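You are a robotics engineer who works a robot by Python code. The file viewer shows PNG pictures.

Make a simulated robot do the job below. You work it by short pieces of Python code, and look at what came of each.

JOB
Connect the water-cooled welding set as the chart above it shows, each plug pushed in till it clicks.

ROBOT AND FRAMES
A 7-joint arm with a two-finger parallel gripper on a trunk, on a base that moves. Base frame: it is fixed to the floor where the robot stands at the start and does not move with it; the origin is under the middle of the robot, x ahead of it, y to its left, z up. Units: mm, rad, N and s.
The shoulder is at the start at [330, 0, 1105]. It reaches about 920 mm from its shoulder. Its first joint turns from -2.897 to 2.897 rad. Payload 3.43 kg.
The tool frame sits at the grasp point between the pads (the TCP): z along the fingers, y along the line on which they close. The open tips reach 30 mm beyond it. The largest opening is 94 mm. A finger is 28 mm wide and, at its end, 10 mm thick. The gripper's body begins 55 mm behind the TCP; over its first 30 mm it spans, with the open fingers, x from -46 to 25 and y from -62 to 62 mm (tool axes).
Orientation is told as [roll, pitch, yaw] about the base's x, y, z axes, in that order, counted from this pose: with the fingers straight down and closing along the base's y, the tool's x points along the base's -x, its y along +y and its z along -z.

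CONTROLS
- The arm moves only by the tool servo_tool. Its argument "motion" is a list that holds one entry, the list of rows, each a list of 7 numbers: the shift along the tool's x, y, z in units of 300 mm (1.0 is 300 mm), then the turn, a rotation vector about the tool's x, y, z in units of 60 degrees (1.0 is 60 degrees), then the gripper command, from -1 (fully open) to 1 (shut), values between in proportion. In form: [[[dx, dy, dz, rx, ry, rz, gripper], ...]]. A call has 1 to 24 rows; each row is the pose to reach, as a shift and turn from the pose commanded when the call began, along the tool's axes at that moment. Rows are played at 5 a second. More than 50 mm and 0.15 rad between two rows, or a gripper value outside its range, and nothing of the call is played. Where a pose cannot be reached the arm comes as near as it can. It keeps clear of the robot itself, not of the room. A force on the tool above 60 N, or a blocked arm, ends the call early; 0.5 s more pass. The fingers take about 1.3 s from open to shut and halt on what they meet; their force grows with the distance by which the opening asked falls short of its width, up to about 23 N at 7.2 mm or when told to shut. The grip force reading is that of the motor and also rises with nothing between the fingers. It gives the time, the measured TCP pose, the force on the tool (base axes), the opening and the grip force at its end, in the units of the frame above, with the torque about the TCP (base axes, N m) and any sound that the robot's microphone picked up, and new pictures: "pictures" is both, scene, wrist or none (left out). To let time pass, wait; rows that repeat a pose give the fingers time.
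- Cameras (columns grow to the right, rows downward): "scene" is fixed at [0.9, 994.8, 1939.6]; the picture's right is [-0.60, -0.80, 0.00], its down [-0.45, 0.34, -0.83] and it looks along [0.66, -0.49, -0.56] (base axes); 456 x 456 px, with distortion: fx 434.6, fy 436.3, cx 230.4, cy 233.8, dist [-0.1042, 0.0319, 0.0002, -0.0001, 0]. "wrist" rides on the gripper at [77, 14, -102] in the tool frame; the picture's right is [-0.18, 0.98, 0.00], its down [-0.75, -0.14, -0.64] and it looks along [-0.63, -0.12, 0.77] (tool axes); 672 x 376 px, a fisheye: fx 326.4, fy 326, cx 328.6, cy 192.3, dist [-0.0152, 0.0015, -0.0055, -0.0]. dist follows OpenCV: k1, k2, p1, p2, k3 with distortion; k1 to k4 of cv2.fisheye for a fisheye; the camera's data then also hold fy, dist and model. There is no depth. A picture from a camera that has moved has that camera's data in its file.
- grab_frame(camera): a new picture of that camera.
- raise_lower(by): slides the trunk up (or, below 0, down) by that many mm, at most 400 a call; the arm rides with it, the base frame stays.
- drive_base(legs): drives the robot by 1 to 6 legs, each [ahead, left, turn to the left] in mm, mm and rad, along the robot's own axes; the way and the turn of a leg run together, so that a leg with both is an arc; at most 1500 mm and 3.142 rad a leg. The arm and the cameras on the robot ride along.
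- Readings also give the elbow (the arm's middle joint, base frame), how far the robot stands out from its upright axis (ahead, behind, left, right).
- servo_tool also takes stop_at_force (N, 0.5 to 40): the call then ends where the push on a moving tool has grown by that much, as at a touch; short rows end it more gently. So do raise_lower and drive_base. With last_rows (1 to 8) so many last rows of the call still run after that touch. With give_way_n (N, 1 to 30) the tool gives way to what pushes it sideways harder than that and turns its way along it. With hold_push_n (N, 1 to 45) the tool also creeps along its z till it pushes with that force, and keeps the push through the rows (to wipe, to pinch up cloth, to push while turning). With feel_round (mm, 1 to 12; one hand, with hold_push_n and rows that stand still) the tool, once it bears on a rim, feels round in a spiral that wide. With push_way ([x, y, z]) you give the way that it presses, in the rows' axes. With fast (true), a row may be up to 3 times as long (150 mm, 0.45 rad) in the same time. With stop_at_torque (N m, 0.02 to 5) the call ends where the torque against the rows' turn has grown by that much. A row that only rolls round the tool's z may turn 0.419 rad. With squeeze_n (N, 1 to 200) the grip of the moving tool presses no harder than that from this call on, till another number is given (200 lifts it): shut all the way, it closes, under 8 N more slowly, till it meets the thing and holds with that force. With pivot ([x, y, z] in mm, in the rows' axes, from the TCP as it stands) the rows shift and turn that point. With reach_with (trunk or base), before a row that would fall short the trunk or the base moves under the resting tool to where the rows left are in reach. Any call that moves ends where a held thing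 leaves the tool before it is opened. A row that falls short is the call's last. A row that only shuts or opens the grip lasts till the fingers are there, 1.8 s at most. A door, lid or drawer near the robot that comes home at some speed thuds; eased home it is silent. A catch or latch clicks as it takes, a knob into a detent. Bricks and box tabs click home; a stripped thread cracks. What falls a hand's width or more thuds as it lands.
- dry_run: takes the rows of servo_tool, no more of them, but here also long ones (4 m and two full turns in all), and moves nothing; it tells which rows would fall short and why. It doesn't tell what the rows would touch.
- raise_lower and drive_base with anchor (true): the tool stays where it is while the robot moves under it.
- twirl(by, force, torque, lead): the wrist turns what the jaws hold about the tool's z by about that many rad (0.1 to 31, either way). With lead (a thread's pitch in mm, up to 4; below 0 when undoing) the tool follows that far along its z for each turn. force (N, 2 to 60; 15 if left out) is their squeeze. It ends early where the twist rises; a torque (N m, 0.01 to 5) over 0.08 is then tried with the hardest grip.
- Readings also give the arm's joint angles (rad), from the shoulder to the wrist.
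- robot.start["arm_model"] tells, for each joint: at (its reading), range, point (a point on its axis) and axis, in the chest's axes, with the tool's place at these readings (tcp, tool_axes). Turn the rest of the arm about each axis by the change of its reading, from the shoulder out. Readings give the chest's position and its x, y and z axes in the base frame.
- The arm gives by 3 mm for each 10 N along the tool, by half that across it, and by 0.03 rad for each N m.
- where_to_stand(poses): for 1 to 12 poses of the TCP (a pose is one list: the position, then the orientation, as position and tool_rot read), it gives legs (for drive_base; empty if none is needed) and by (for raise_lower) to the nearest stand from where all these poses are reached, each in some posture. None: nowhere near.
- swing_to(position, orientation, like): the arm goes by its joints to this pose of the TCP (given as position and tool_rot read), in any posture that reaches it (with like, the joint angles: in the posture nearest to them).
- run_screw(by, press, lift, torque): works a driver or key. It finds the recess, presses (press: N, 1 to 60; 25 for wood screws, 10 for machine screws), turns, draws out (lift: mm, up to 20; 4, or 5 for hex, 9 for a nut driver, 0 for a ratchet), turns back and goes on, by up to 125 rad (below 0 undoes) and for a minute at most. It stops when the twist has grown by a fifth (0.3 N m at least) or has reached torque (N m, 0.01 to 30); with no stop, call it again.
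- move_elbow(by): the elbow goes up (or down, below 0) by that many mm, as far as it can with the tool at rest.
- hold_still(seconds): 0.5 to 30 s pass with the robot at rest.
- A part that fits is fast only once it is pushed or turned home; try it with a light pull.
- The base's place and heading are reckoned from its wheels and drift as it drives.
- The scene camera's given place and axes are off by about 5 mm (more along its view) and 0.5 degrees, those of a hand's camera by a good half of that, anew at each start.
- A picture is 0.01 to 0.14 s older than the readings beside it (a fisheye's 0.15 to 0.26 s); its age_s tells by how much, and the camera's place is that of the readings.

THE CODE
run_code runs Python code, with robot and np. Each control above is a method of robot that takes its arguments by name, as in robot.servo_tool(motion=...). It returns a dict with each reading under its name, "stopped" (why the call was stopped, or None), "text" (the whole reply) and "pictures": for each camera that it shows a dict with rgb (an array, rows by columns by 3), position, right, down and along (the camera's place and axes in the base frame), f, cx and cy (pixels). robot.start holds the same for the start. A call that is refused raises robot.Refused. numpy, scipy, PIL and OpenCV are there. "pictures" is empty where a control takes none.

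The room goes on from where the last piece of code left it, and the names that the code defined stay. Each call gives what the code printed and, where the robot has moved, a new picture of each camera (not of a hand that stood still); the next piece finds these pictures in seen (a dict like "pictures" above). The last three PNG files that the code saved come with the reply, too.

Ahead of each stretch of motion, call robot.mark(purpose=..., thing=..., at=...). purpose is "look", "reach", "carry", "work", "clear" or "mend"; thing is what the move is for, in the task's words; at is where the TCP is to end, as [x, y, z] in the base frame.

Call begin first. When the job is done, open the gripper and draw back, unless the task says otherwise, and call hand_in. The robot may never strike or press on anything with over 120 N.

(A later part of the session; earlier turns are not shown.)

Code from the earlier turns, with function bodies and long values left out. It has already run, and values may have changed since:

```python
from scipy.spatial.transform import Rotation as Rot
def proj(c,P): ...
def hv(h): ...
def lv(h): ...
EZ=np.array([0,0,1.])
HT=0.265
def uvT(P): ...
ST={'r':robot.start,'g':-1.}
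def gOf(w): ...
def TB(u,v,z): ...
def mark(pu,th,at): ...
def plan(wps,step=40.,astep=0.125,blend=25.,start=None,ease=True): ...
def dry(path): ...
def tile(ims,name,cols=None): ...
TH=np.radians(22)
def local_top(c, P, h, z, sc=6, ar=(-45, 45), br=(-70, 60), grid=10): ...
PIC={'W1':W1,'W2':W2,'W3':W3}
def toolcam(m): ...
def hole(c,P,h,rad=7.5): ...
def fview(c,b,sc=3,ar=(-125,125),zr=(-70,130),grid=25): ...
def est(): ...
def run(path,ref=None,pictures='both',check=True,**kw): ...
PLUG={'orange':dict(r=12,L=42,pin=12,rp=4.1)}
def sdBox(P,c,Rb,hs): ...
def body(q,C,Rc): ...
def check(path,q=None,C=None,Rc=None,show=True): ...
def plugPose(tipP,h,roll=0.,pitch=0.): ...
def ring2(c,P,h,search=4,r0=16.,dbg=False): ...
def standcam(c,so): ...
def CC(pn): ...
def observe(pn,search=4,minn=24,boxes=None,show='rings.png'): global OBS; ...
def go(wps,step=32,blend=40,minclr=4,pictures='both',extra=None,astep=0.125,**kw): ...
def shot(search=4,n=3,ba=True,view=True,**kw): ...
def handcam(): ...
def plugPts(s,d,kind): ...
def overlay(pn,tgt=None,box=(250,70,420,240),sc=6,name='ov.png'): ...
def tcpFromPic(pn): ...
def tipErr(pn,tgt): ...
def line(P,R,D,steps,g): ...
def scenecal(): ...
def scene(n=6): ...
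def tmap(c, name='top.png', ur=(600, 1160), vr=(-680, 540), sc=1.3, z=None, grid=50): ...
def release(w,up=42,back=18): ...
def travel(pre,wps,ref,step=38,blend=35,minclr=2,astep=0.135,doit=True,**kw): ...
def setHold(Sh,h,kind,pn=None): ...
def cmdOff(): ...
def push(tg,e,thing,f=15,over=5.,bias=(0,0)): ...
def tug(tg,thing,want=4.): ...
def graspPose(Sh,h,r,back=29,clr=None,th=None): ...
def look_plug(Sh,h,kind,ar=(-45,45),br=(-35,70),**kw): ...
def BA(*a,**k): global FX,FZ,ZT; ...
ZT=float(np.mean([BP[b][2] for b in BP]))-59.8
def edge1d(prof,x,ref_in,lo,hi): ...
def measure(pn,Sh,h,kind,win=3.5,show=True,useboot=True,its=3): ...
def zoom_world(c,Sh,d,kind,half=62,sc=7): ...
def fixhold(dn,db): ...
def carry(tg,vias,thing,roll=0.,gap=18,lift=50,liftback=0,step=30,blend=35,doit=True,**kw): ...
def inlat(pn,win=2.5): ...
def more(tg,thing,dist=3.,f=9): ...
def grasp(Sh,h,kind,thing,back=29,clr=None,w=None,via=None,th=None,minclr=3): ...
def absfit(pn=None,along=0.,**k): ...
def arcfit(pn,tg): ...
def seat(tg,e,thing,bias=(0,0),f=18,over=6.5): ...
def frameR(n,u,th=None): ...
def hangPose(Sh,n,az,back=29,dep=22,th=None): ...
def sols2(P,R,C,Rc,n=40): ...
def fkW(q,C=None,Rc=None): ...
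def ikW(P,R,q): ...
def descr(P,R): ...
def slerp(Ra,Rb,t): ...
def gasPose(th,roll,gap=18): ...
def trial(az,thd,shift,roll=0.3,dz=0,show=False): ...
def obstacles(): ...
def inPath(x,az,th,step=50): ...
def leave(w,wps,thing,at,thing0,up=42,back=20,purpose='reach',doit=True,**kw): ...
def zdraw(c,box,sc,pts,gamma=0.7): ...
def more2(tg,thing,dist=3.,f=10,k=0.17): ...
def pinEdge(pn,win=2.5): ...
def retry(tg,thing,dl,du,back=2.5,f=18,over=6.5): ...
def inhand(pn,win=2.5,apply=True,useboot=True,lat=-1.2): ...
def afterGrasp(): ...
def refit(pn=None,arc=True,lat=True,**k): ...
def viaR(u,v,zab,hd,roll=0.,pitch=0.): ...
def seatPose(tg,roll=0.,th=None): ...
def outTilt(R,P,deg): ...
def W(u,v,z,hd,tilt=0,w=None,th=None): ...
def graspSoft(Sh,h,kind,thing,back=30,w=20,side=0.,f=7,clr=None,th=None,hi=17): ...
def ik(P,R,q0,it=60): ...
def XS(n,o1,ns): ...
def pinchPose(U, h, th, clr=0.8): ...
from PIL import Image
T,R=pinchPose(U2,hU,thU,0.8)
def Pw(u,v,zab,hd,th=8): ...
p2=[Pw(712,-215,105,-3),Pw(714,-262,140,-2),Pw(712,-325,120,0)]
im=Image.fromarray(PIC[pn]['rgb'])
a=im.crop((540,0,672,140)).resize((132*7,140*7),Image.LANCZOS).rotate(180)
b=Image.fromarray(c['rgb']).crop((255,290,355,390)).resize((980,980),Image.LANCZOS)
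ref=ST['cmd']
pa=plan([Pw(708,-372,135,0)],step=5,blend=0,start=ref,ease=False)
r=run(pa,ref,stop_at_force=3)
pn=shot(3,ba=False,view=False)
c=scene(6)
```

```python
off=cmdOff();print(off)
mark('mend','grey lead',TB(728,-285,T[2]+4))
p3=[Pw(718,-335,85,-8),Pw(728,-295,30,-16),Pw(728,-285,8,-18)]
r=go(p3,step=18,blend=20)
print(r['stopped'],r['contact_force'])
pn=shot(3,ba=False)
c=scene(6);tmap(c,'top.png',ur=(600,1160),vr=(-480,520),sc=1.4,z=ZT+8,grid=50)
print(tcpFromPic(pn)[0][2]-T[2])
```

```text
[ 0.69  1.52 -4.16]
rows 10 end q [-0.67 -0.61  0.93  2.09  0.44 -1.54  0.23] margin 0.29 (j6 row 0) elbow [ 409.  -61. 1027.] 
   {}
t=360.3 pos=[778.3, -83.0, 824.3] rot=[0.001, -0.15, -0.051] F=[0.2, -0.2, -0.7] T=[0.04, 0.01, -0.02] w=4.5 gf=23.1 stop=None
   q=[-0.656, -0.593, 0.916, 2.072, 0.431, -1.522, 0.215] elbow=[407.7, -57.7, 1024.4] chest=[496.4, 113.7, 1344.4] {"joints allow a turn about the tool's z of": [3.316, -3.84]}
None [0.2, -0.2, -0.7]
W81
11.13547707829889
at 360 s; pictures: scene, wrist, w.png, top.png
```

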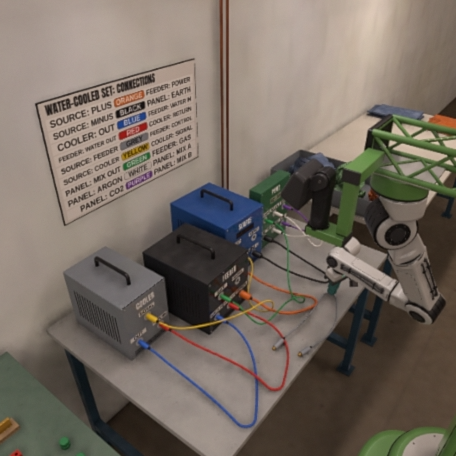

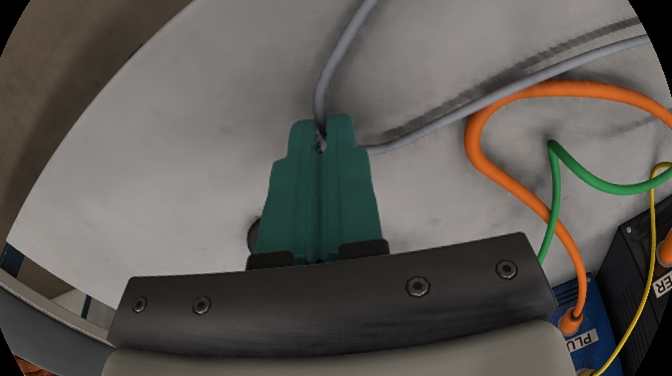

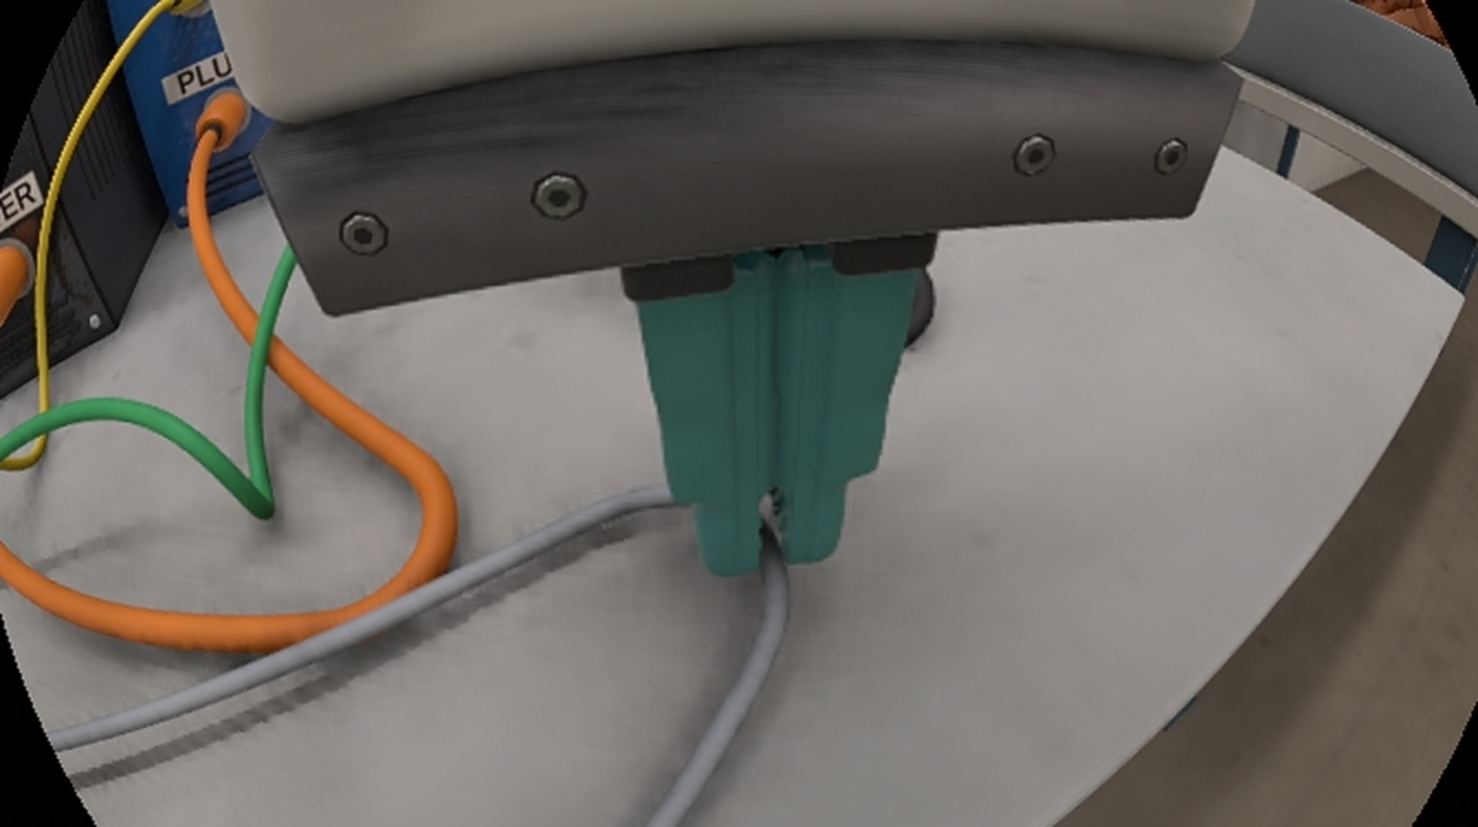

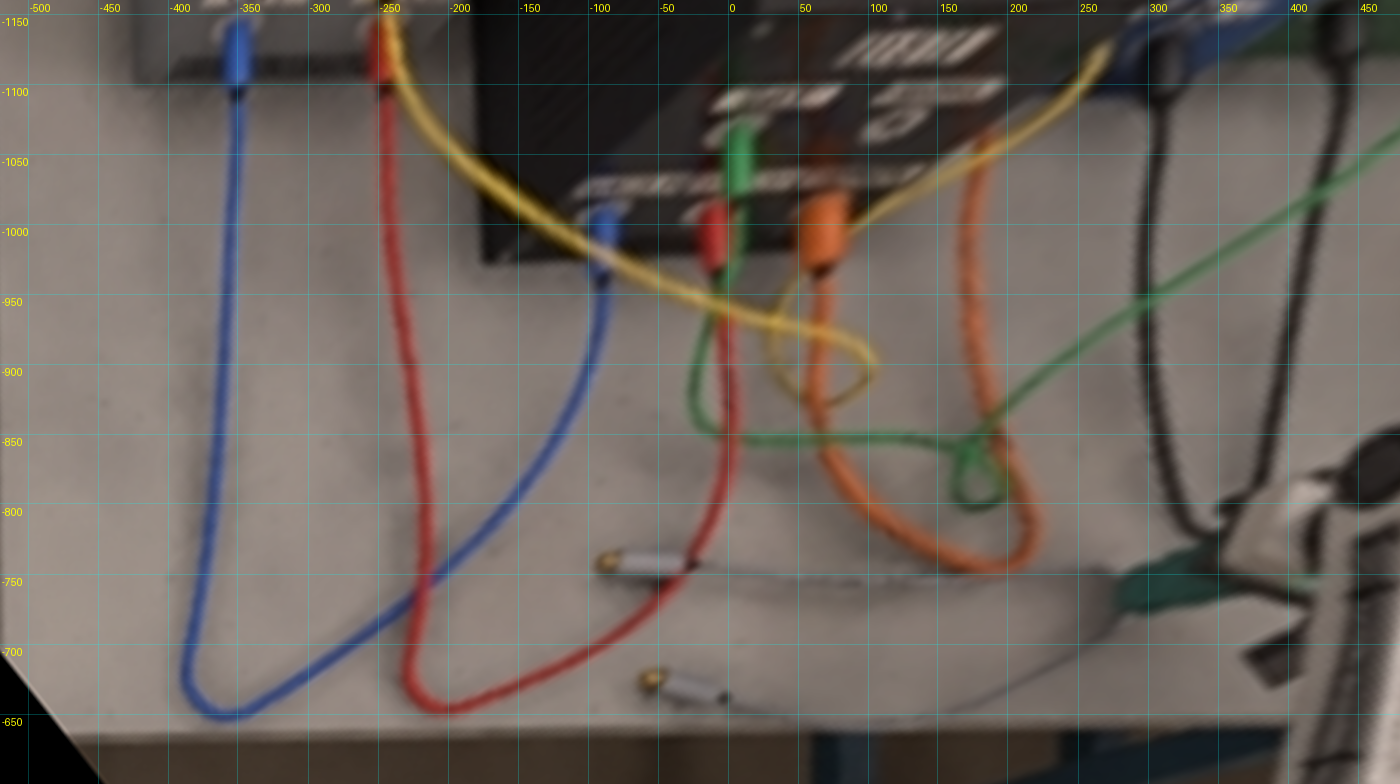

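```python
PLUG['grey']=dict(PLUG['yellow'])
tile([local_top(c,TB(758,50,ZT),HT+np.radians(88),ZT+9,7,(-100,60),(-70,70),10)],'pl.png')
Sh=TB(759,77,ZT+8.7);h=HT+np.radians(87)
Tg,Rg=graspPose(Sh,h,8.7,30);Tp=Tg+EZ*50-hv(h)*8
P,R=ST['cmd'];g=gOf(18)
pre=[(P-EZ*7,R,1.0),(P-EZ*7,R,g)]
ST['g']=g
for tl in [0]:
    wps=[(P+EZ*35,R,None),W(735,-170,Tp[2]+25,20,8,w=24),W(752,-40,Tp[2]+15,68,5,w=28),(Tp,Rg,28)]
    path=pre+plan(wps,step=36,astep=0.135,blend=25,start=(pre[-1][0],R))
    check(path+[(Tg,Rg,g)]);print(dry(path+[(Tg,Rg,g)]))
ST['g']=1.0
print(np.degrees(TH))
```

```text
rows 20 end q [-1.33 -0.69  0.61  2.22  0.61 -1.31 -0.67] margin 0.12 (j4 row 12) elbow [ 526.  -99. 1040.] 
   {}
every row is in reach
22.0
at 360 s; pictures: scene, wrist, pl.png
```

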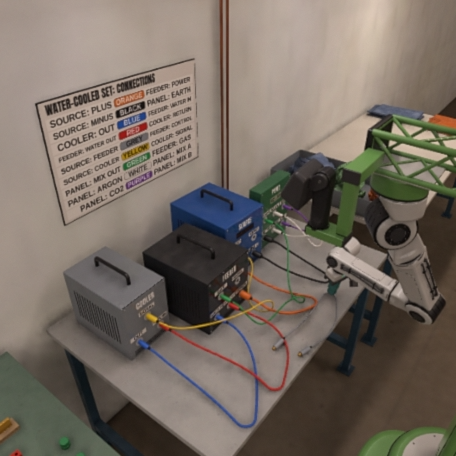

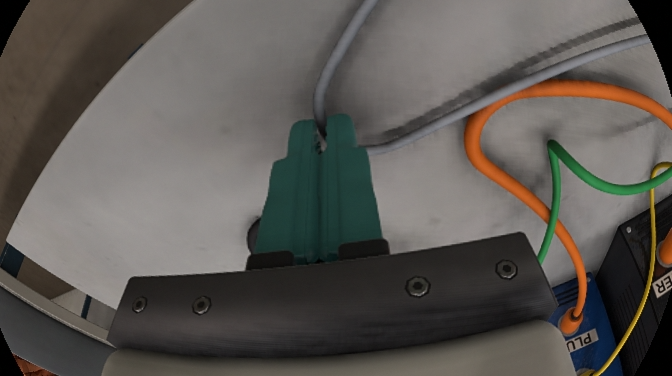

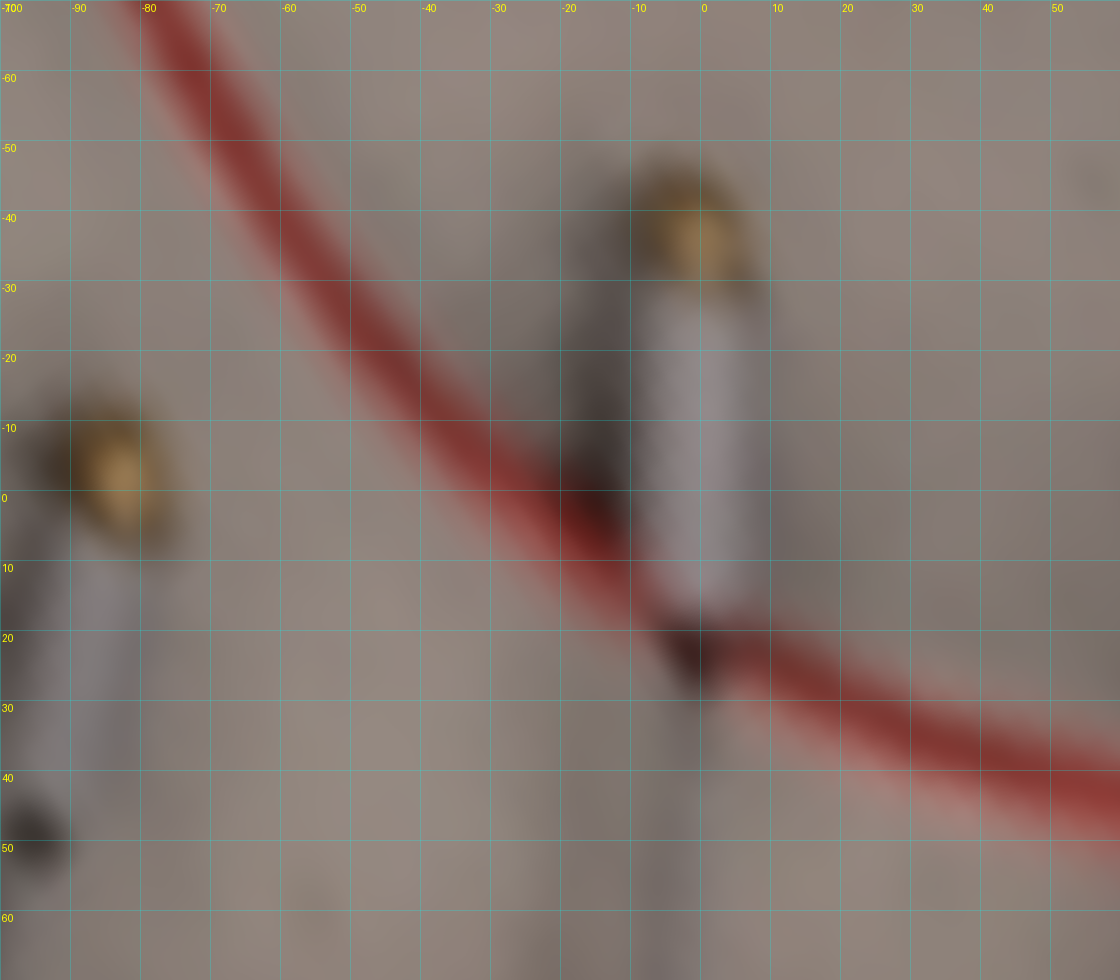

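```python
Sh=TB(759,80,ZT+8.7);h=HT+np.radians(88)
Tg,Rg=graspPose(Sh,h,8.7,30);Tp=Tg+EZ*50-hv(h)*4
ref=ST['cmd'];P,R=ref;g=gOf(18)
pre=[(P-EZ*7,R,1.0),(P-EZ*7,R,g)]
ST['g']=g
wps=[(P+EZ*35,R,None),W(735,-170,Tp[2]+25,20,8,w=24),W(752,-40,Tp[2]+15,68,5,w=28),(Tp,Rg,28)]
path=pre+plan(wps,step=36,astep=0.135,blend=25,start=(pre[-1][0],R))
mark('clear','grey lead',path[3][0])
r=run(path[:4],ref,pictures=None,check=False)
if not r['stopped']:
    mark('reach','grey plug',Tg)
    r=run(path[4:],ST['cmd'],check=False)
pn=look_plug(Sh,h,'grey')
c=scene(8);tmap(c,'top.png',ur=(600,1160),vr=(-480,520),sc=1.4,z=ZT+8,grid=50)
```

```text
t=362.0 pos=[774.4, -72.7, 860.6] rot=[0.002, -0.188, 0.009] F=[0.3, 0.1, 0.5] T=[0.04, -0.03, 0.0] w=18.3 gf=0.2 stop=None
   q=[-0.637, -0.637, 0.906, 2.201, 0.457, -1.567, 0.206] elbow=[397.3, -62.5, 1034.4] chest=[496.5, 113.7, 1344.1] {"joints allow a turn about the tool's z of": [3.316, -3.665]}
t=365.7 pos=[724.2, 244.8, 857.0] rot=[-0.014, -0.382, 1.803] F=[0.3, 0.2, 0.2] T=[0.0, 0.0, 0.03] w=27.6 gf=0.1 stop=None
   q=[-1.37, -0.728, 0.674, 2.332, 0.644, -1.389, -0.625] elbow=[539.4, -106.2, 1050.8] chest=[496.4, 113.7, 1344.7] {"joints allow a turn about the tool's z of": [4.189, -2.793]}
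W82
cam right -12.4 back 138.9 up 129.9
at 366 s; pictures: scene, wrist, w.png, pl.png, top.png
```

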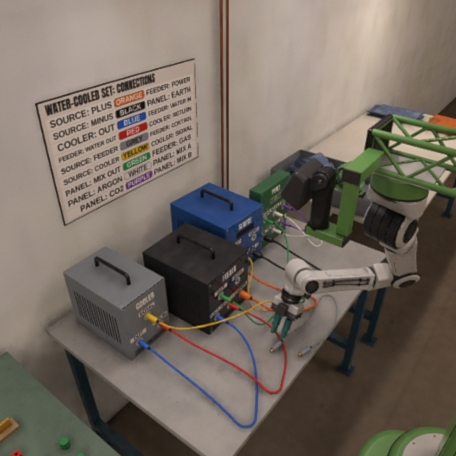

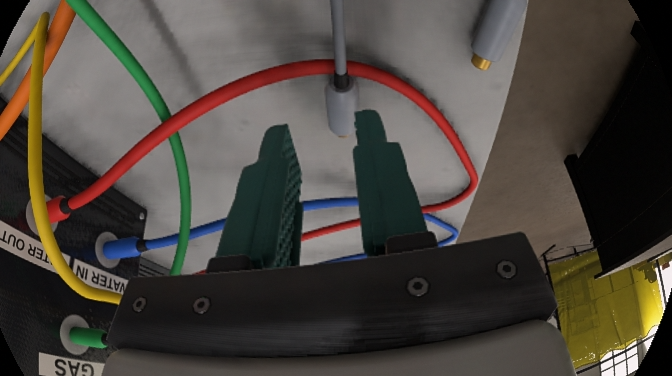

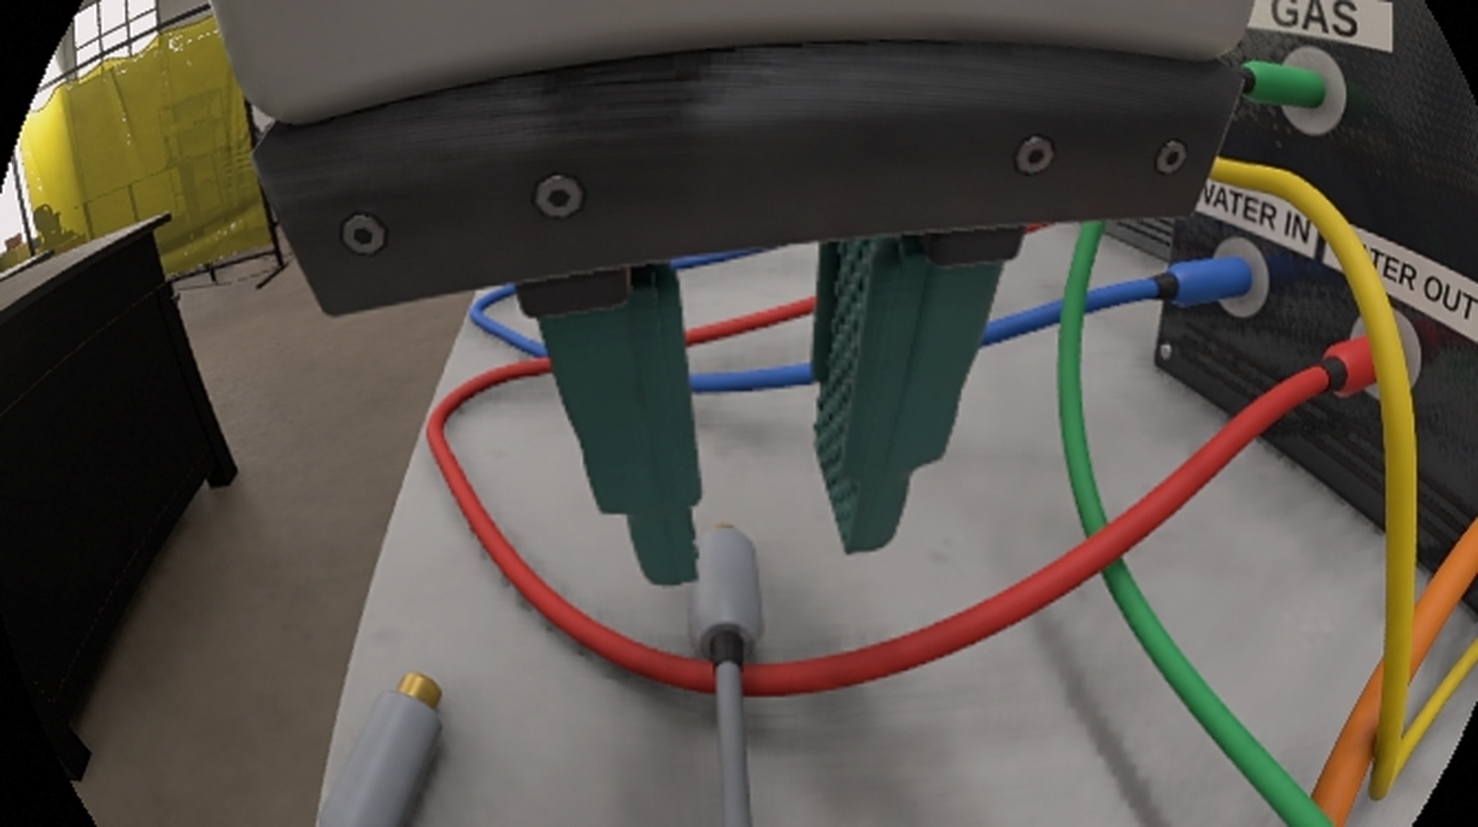

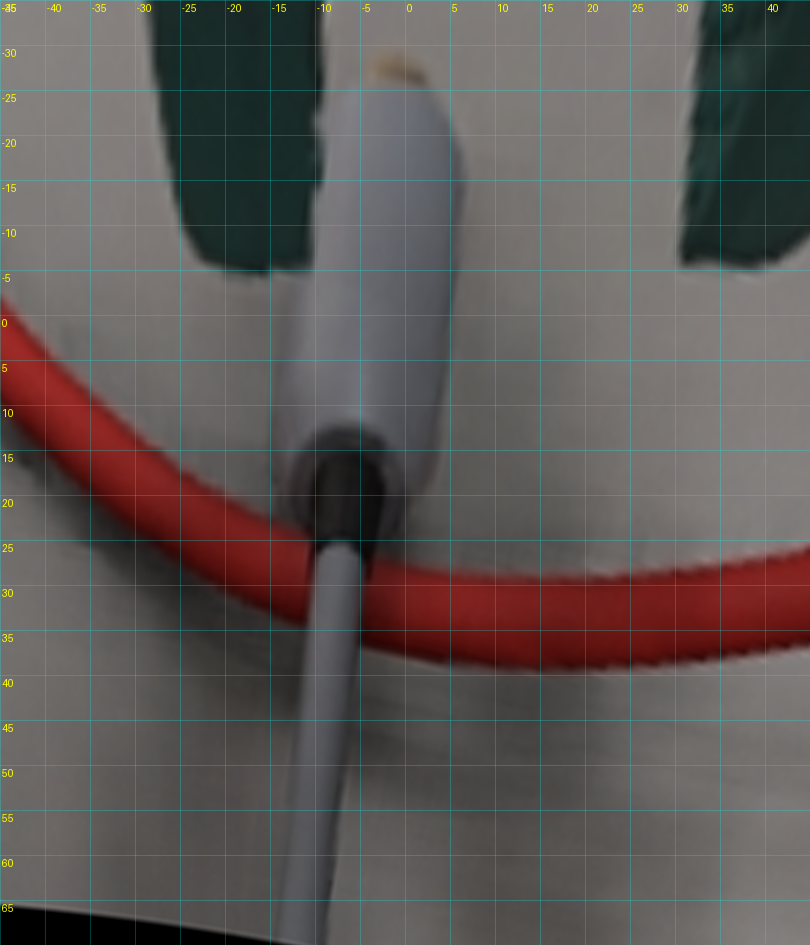

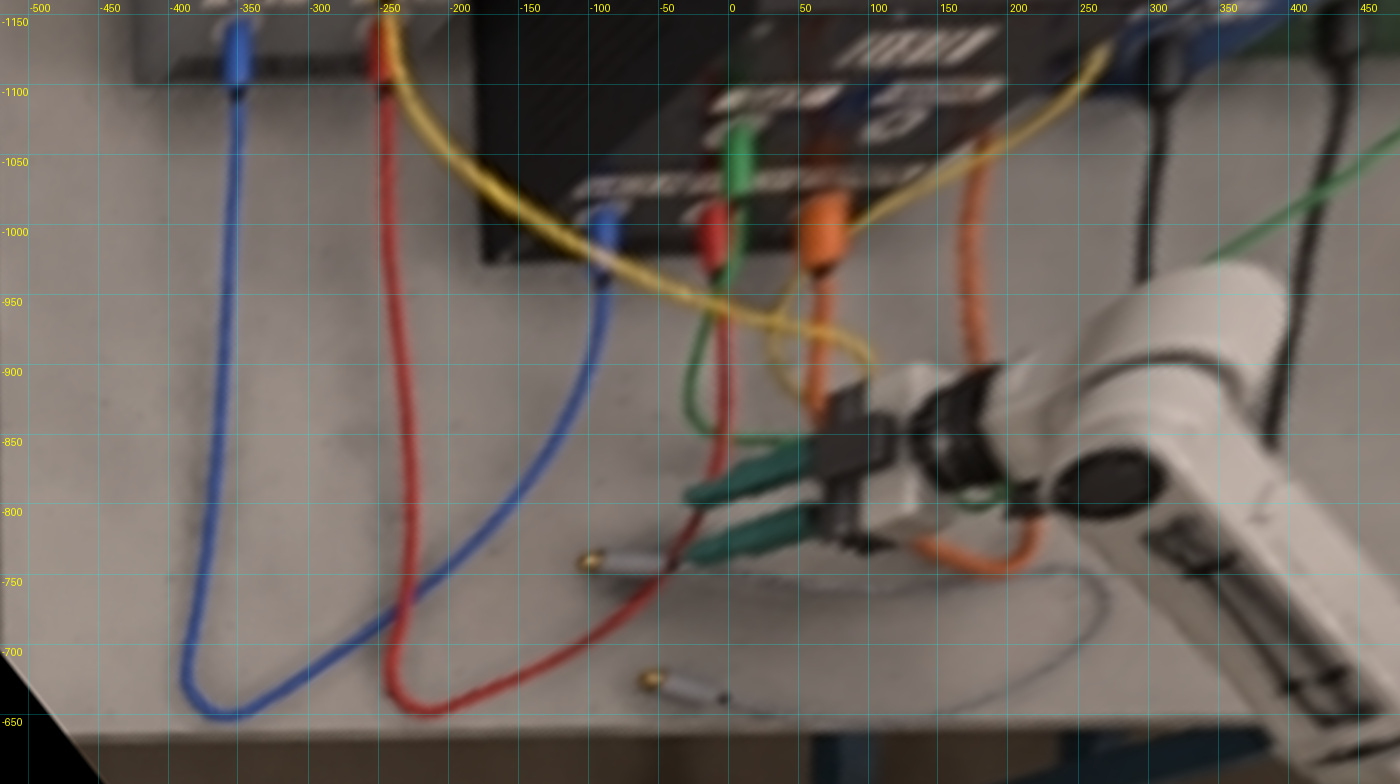

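```python
cw=CC(pn)
a=local_top(cw,Sh,h,ZT+8.7,14,(-25,20),(-35,40),5)
b=local_top(c,Sh,h,ZT+8.7,14,(-25,20),(-35,40),5)
tile([a,b],'pl.png')
```

```text
at 366 s; pictures: pl.png
```

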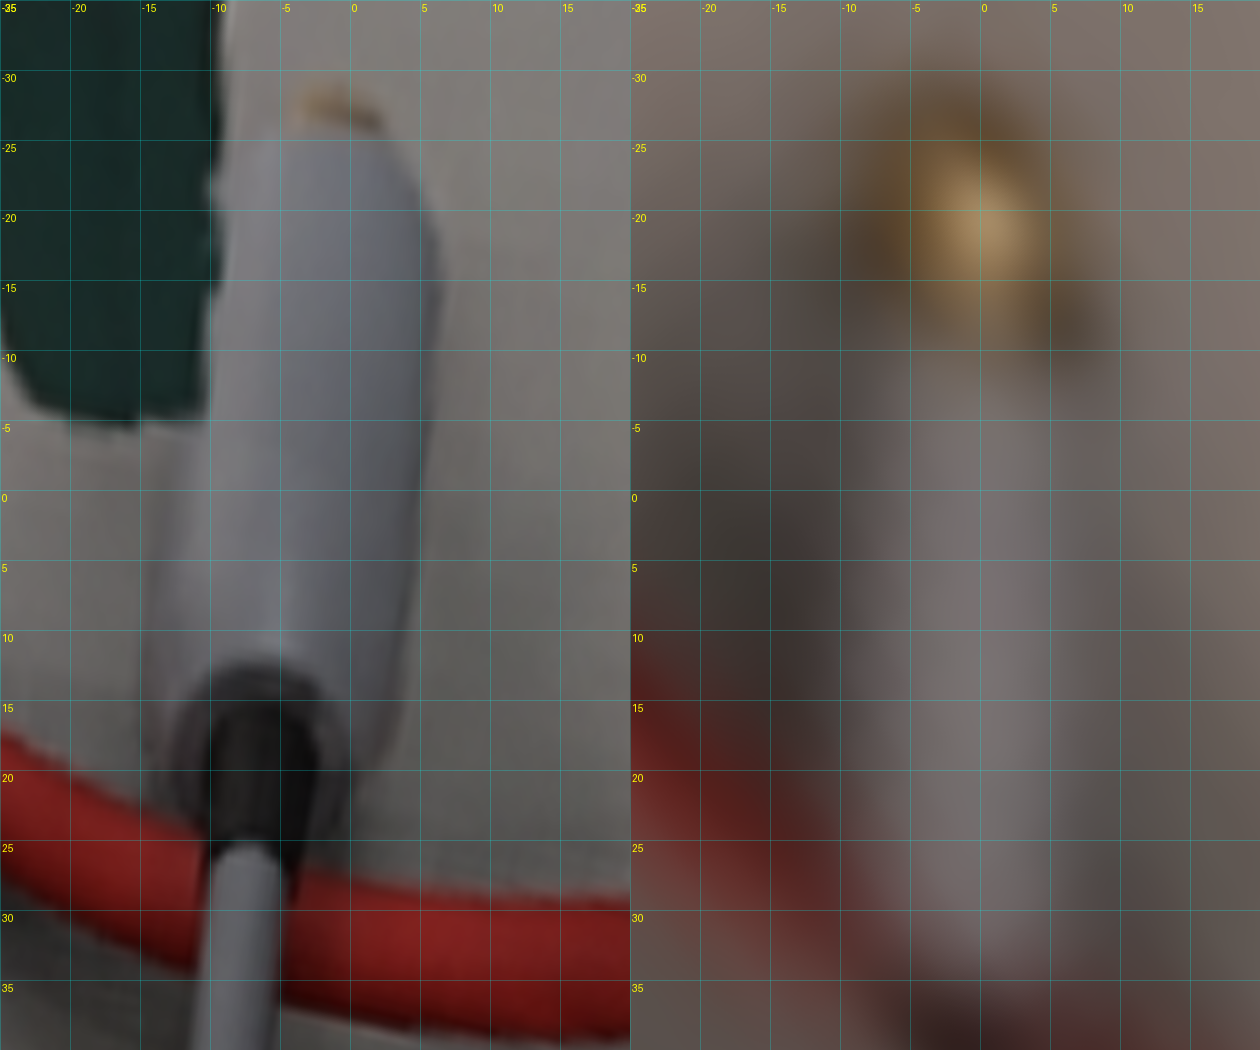

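```python
from scipy.optimize import least_squares
Sh0=Sh.copy();h0=h;z0=ZT+8.7
def toPl(cam,X):
    o=np.array(cam['position']);t=(z0-o[2])/(X[2]-o[2]);Y=o+(X-o)*t-Sh0;return np.array([-Y@lv(h0),-Y@hv(h0)])
def model(p):
    hh=h0+p[2];pt=p[3];d=hv(hh)*np.cos(pt)+EZ*np.sin(pt);y=lv(hh);u=np.cross(d,y)
    S=Sh0-lv(h0)*p[0]-hv(h0)*p[1];S[2]=ZT+8.7*np.cos(pt)+0.6*np.sin(pt);return S,d,y,u
def res(p,L=42.3,pin=9.0):
    S,d,y,u=model(p);o=[]
    o.append(toPl(cw,S+u*8.2-d*0.2)[1]+26.2)
    o.append(toPl(cw,S+u*5.2+d*(pin-0.4))[1]+29.0)
    q=toPl(cw,S-d*L+u*2.3);o+=[q[0]+7.3,q[1]-25.0]
    oc=np.array(cw['position'])
    for (a,b) in [(6.6,-15),(4.9,0),(3.0,16),(-15,13),(-13.2,0)]:
        X=Sh0-lv(h0)*a-hv(h0)*b;ray=(X-oc)/np.linalg.norm(X-oc);n=np.cross(ray,d);n/=np.linalg.norm(n);o.append(abs((S-oc)@n)-8.7)
    return np.array(o)
for L in (41.3,42.3,43.3):
    s=least_squares(res,[-2,-15,-0.1,-0.2],args=(L,));S,d,y,u=model(s.x);print(L,s.x[:2],np.degrees(s.x[2:]),s.fun.round(2),uvT(S))
    print('   scene pin',toPl(c,S+d*6),'boot',toPl(c,S-d*(L-2)+u*2), 'len',np.linalg.norm(toPl(c,S+d*6)-toPl(c,S-d*(L-2)+u*2)))
# flat reference
S=TB(672,45,z0);d=hv(HT+np.radians(77));print(np.linalg.norm(toPl(c,S+d*6)-toPl(c,S-d*40.3+EZ*2)))
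s=least_squares(res,[-2,-15,-0.1,-0.2]);S,d,y,u=model(s.x)
zoom_world(cw,S,d,'grey').save('pl.png')
```

```text
41.3 [ -2.26 -14.64] [-7.18  0.22] [ 1.45 -0.96 -0.04 -0.54  0.04  0.23  0.35  0.41  0.25] [757.26  94.71]
   scene pin [ -1.5  -20.58] boot [-6.34 25.78] len 46.60924235392794
42.3 [ -2.25 -14.68] [-7.09 -1.05] [ 1.24 -0.84 -0.05 -0.45  0.04  0.21  0.3   0.37  0.23] [757.27  94.75]
   scene pin [ -1.56 -20.72] boot [-5.99 27.38] len 48.298894879357825
43.3 [ -2.24 -14.72] [-7.01 -2.26] [ 1.04 -0.72 -0.06 -0.36  0.04  0.18  0.25  0.33  0.21] [757.27  94.79]
   scene pin [ -1.63 -20.86] boot [-5.64 28.95] len 49.9696687475759
47.77170578054899
at 366 s; pictures: pl.png
```

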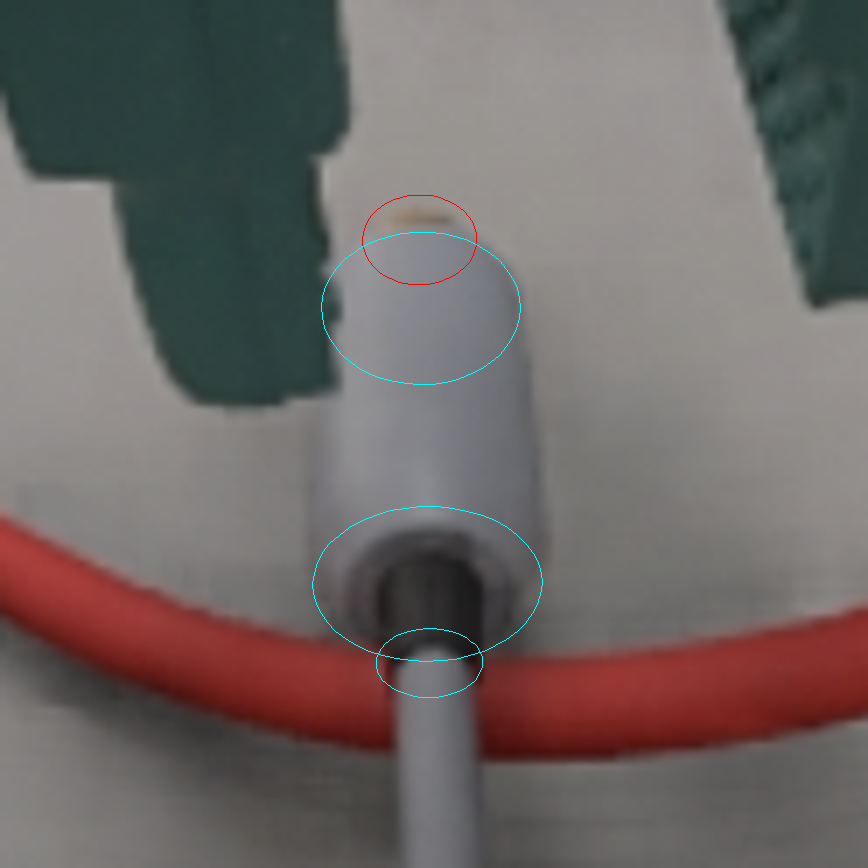

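```python
cand=[]
for k in PIC:
    try: cc=CC(k)
    except Exception as e: continue
    for nm,Sx in (('L',TB(1003,413,z0)),('R',TB(1030,373,z0))):
        uv=proj(cc,Sx-hv(HT)*20).ravel();dist=np.linalg.norm(np.array(cc['position'])-Sx)
        if cc['rgb'].shape[1]>600 and 20<uv[0]<650 and 10<uv[1]<260 and dist<420: cand.append((round(dist),k,nm,uv.round()))
cand.sort(key=lambda a:a[0]);print(cand[:14])
ks=[]
for a in cand:
    if a[1] not in ks: ks.append(a[1])
tile([local_top(CC(k),TB(1003,400,z0),HT+np.radians(25),z0,3,(-70,70),(-70,90),10) for k in ks[:4]],'pl.png')
print(ks[:4])
```

```text
[(169, 'W19', 'R', array([267.,  16.])), (203, 'W4', 'R', array([513., 131.])), (211, 'W4', 'L', array([584., 105.])), (233, 'W3', 'R', array([499.,  68.])), (243, 'W3', 'L', array([561.,  46.])), (314, 'W14', 'L', array([490., 245.])), (319, 'W5', 'R', array([466., 120.])), (321, 'W5', 'L', array([513., 102.])), (329, 'W11', 'R', array([318., 258.])), (333, 'W24', 'R', array([608., 108.])), (349, 'W24', 'L', array([645.,  89.])), (349, 'W73', 'R', array([345., 141.])), (354, 'W23', 'R', array([595., 125.])), (360, 'W10', 'R', array([312., 213.]))]
['W19', 'W4', 'W3', 'W14']
at 366 s; pictures: pl.png
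```

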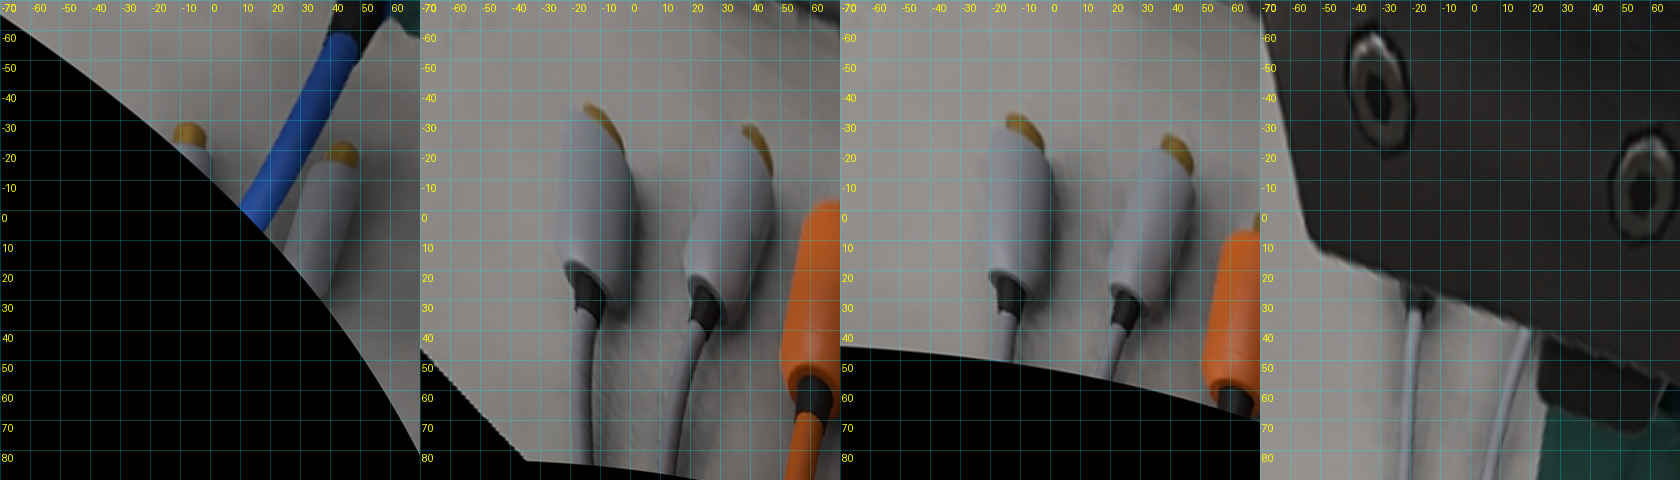

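```python
def res(p,L=42.3,pin=9.0):
    S,d,y,u=model(p);o=[]
    o.append(toPl(cw,S+u*8.2-d*0.2)[1]+26.2)
    o.append(toPl(cw,S+u*5.2+d*(pin-0.4))[1]+29.0)
    q=toPl(cw,S-d*L+u*3.9);o+=[q[0]+6.3,q[1]-15.3]
    q=toPl(cw,S-d*(L+10)+u*2.3);o+=[q[0]+7.3,(q[1]-25.0)*0.3]
    oc=np.array(cw['position'])
    for (a,b) in [(6.6,-15),(4.9,0),(3.0,16),(-15,13),(-13.2,0)]:
        X=Sh0-lv(h0)*a-hv(h0)*b;ray=(X-oc)/np.linalg.norm(X-oc);n=np.cross(ray,d);n/=np.linalg.norm(n);o.append(abs((S-oc)@n)-8.7)
    return np.array(o)
s=least_squares(res,[-2,-15,-0.1,-0.2]);S,d,y,u=model(s.x);print(s.x[:2],np.degrees(s.x[2:]),s.fun.round(2),uvT(S))
print('   scene pin',toPl(c,S+d*6),'boot',toPl(c,S-d*48+u*2))
a=zoom_world(cw,S,d,'grey')
# hose: triangulate where it passes
def tri(aw,as_):
    pass
# height of red hose near the plug: intersect the wrist rays with the scene's hose trace
def trace(cam,z,xs,yr):
    im=np.asarray(local_top(cam,Sh0,h0,z,8,(-45,45),yr,1000)).astype(float);red=np.clip(im[...,0]-1.5*im[...,1],0,None);red[:20]=0
    ys=yr[0]+(np.arange(im.shape[0])+0.5)/8
    return np.array([(red[:,int((x+45)*8)]**2*ys).sum()/(red[:,int((x+45)*8)]**2).sum() for x in xs])
xs=[-35,-28,-22,15,22,30]
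for zz in (4,8,12,16,20): print(zz,trace(cw,ZT+zz,xs,(-10,70)).round(1),trace(c,ZT+zz,xs,(-10,70)).round(1))
a.save('pl.png')
```

```text
[ -2.21 -15.14] [-6.39 -9.91] [-0.18  0.14  0.05 -0.07 -0.17  0.32  0.07  0.01 -0.14  0.03  0.04] [757.32  95.21]
   scene pin [ -2.12 -21.94] boot [-2.88 39.33]
4 [10.  15.6 20.1 30.3 30.3 29.7] [10.4 17.5 22.5 47.4 52.7 57.1]
8 [13.2 18.9 23.4 33.5 33.5 32.7] [ 9.2 15.8 21.  46.  50.5 54.7]
12 [16.4 22.3 26.8 36.7 36.7 35.9] [ 8.  14.1 19.4 44.2 48.6 52.3]
16 [19.7 25.7 30.2 39.8 39.8 39.1] [ 6.8 12.6 17.7 42.4 46.4 50. ]
20 [22.9 29.  33.5 43.  43.  42.1] [ 5.3 11.2 15.8 40.3 44.2 47.4]
at 366 s; pictures: pl.png
```

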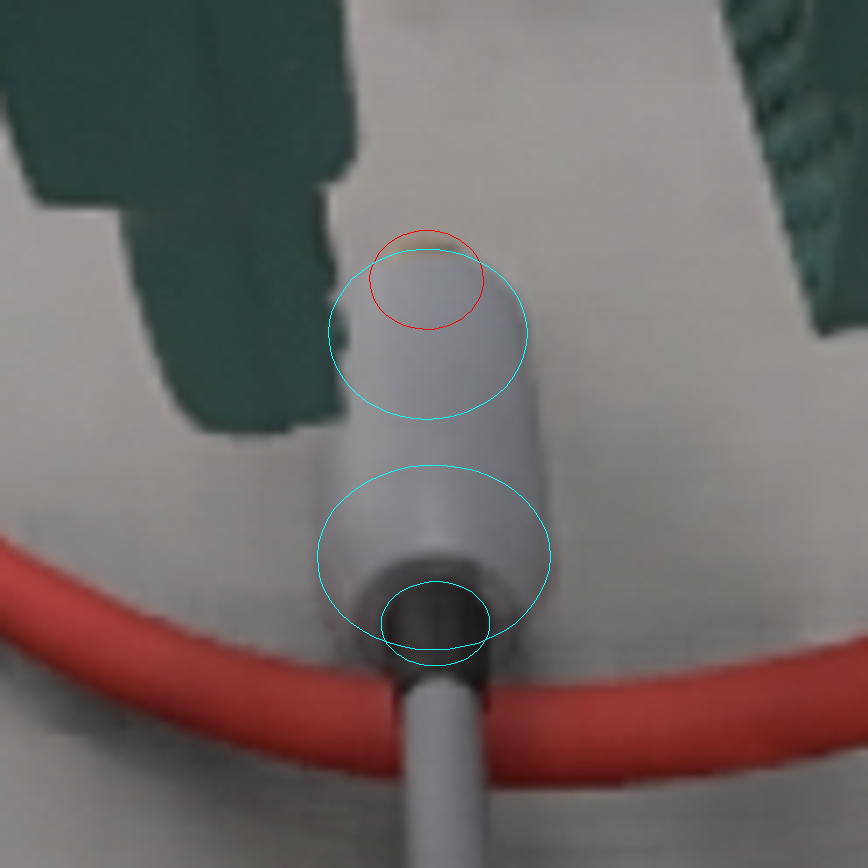

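```python
Sg,dg,yg,ug=model(s.x);hg=h0+s.x[2]
T0,R0g=graspPose(Sg,hg,8.7,30,clr=1.9);Rp_=Rot.from_rotvec(lv(hg)*(-s.x[3])).as_matrix()
T=Sg+Rp_@(T0-np.r_[Sg[:2],ZT+8.7]);R=Rp_@R0g
off=cmdOff();print(off,uvT(T),T[2]-ZT);mark('reach','grey plug',T);Tc=T-off
r=go([(Tc+EZ*16+hv(hg)*3,R,24)],step=22,blend=0,pictures=None)
r=run([(Tc+EZ*12+hv(hg)*3,R,gOf(24)),(Tc+EZ*8+hv(hg)*3,R,gOf(24)),(Tc+EZ*4+hv(hg)*2.5,R,gOf(24)),(Tc+EZ*1+hv(hg)*1.2,R,gOf(24)),(Tc,R,gOf(24))],ST['cmd'],pictures=None,check=False,stop_at_force=6)
print(r['stopped'],r['contact_force'])
if not r['stopped'] and r['contact_force'][2]<4:
    r=run([(Tc,R,1.0)],ST['cmd'],check=False)
    pn=shot(3,view=True,show=None)
    P_,R_=tcpFromPic(pn);d_=R_.T@dg;print(d_);d_[1]=0;d_/=np.linalg.norm(d_);s_=R_.T@(Sg-P_);print('in-hand',s_,d_);s_[1]=0
    ST['hold']=dict(s=s_,d=d_,kind='grey');ST['gpn']=pn
    print(inhand(pn));overlay(pn,None,(275,75,385,205),7)
```

```text
[ 2.99  2.18 -7.02] [753.62  70.06] 37.27471010538136
rows 3 end q [-1.43 -0.63  0.58  2.3   0.41 -1.55 -0.4 ] margin 0.22 (j4 row 0) elbow [ 544.  -73. 1026.] 
   {}
t=366.9 pos=[710.1, 267.9, 836.5] rot=[-0.014, -0.21, 1.684] F=[0.0, -0.2, -0.2] T=[0.0, 0.04, 0.0] w=24.2 gf=0.1 stop=None
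   q=[-1.422, -0.616, 0.574, 2.276, 0.394, -1.532, -0.405] elbow=[541.0, -71.4, 1028.0] chest=[496.4, 113.7, 1344.7] {"joints allow a turn about the tool's z of": [4.014, -3.316]}
t=368.3 pos=[709.1, 264.6, 821.9] rot=[-0.014, -0.21, 1.684] F=[-0.6, -0.6, -0.1] T=[0.02, 0.01, 0.01] w=24.2 gf=0.1 stop=None
   q=[-1.412, -0.621, 0.555, 2.234, 0.386, -1.485, -0.419] elbow=[539.6, -72.4, 1025.4] chest=[496.4, 113.7, 1344.7] {"joints allow a turn about the tool's z of": [4.014, -3.316]}
None [-0.6, -0.6, -0.1]
t=369.1 pos=[709.2, 264.6, 821.6] rot=[-0.014, -0.21, 1.684] F=[-0.5, 0.2, -0.1] T=[-0.01, 0.0, 0.02] w=16.8 gf=23.2 stop=None
   q=[-1.412, -0.621, 0.555, 2.232, 0.386, -1.484, -0.419] elbow=[539.6, -72.4, 1025.4] chest=[496.4, 113.7, 1344.7] {'mean force': [-0.21, 0.02, -0.13], "joints allow a turn about the tool's z of": [4.014, -3.316]}
W83
[-0.93  0.01  0.37]
in-hand [-18.55   0.87  36.38] [-0.93  0.    0.37]
in-hand: nose +0.55 boot +1.72
[0.55 1.72]
at 369 s; pictures: scene, wrist, w.png, ov.png
```

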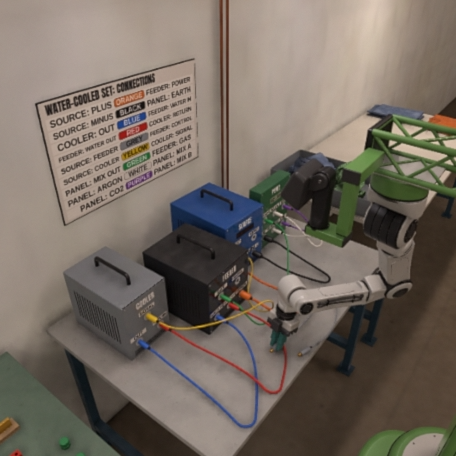

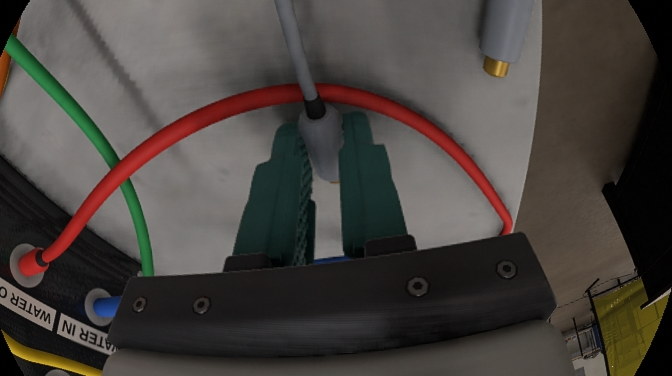

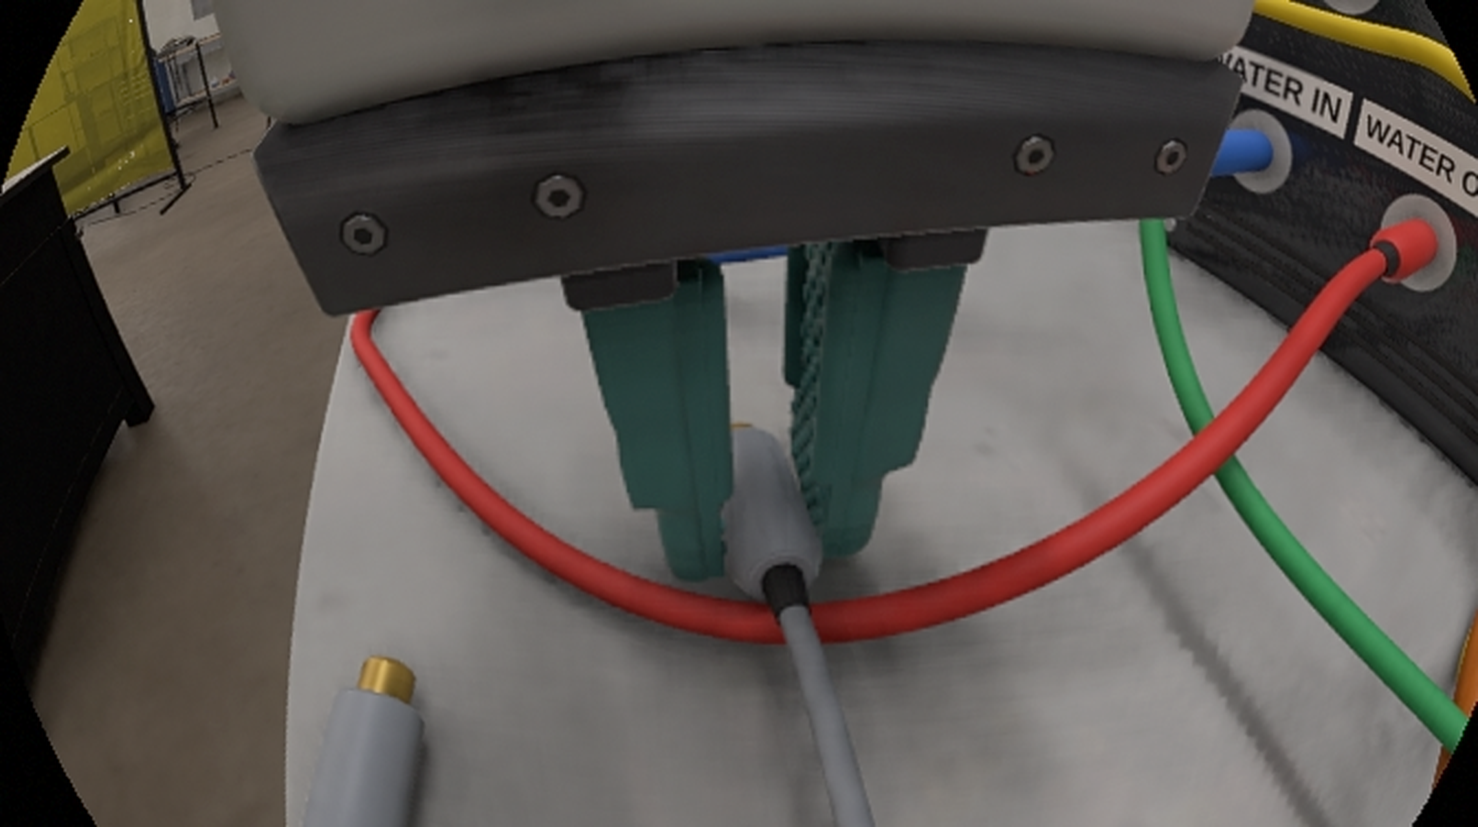

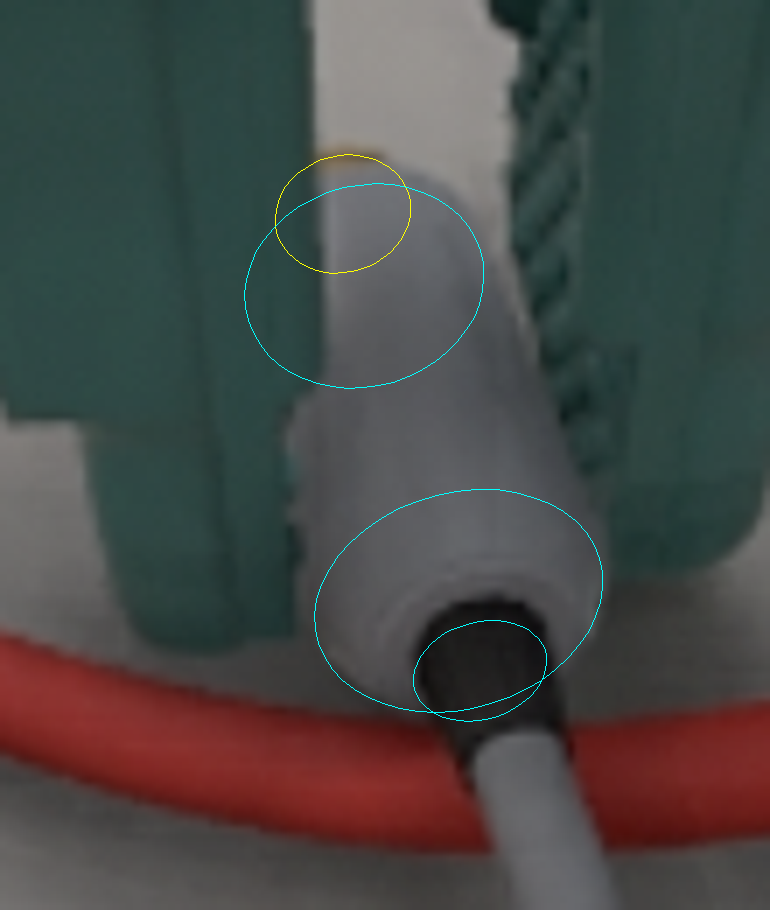

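```python
cw2=CC(pn)
S2=TB(675,46,z0);h2=HT+np.radians(77)
a=local_top(cw2,S2,h2,z0,16,(-20,20),(-25,25),5)
b=local_top(cw,S2,h2,z0,16,(-20,20),(-25,25),5)
tile([a,b],'pl.png')
for cc in (cw2,cw):
    d_=cc['position']-S2;print('cam right %.1f back %.1f up %.1f'%(-d_@lv(h2),-d_@hv(h2),d_[2]))
# pictures with the yellow plug in hand
ys=[]
for k in PIC:
    im=PIC[k]['rgb']
    if im.shape[1]>600:
        p_=im[135:150,318:332].reshape(-1,3).mean(0)
        if p_[0]>1.6*p_[2] and p_[1]>1.5*p_[2] and p_[1]>0.7*p_[0] and p_[0]>p_[1]: ys.append(k)
print(ys)
tile([overlay(k,None,(275,75,385,205),4,None) for k in ys[:4]],'ov.png')
```

```text
cam right 62.7 back 54.1 up 112.3
cam right 88.5 back 86.7 up 129.9
['W43', 'W44', 'W45', 'W47', 'W48']
at 369 s; pictures: pl.png, ov.png
```

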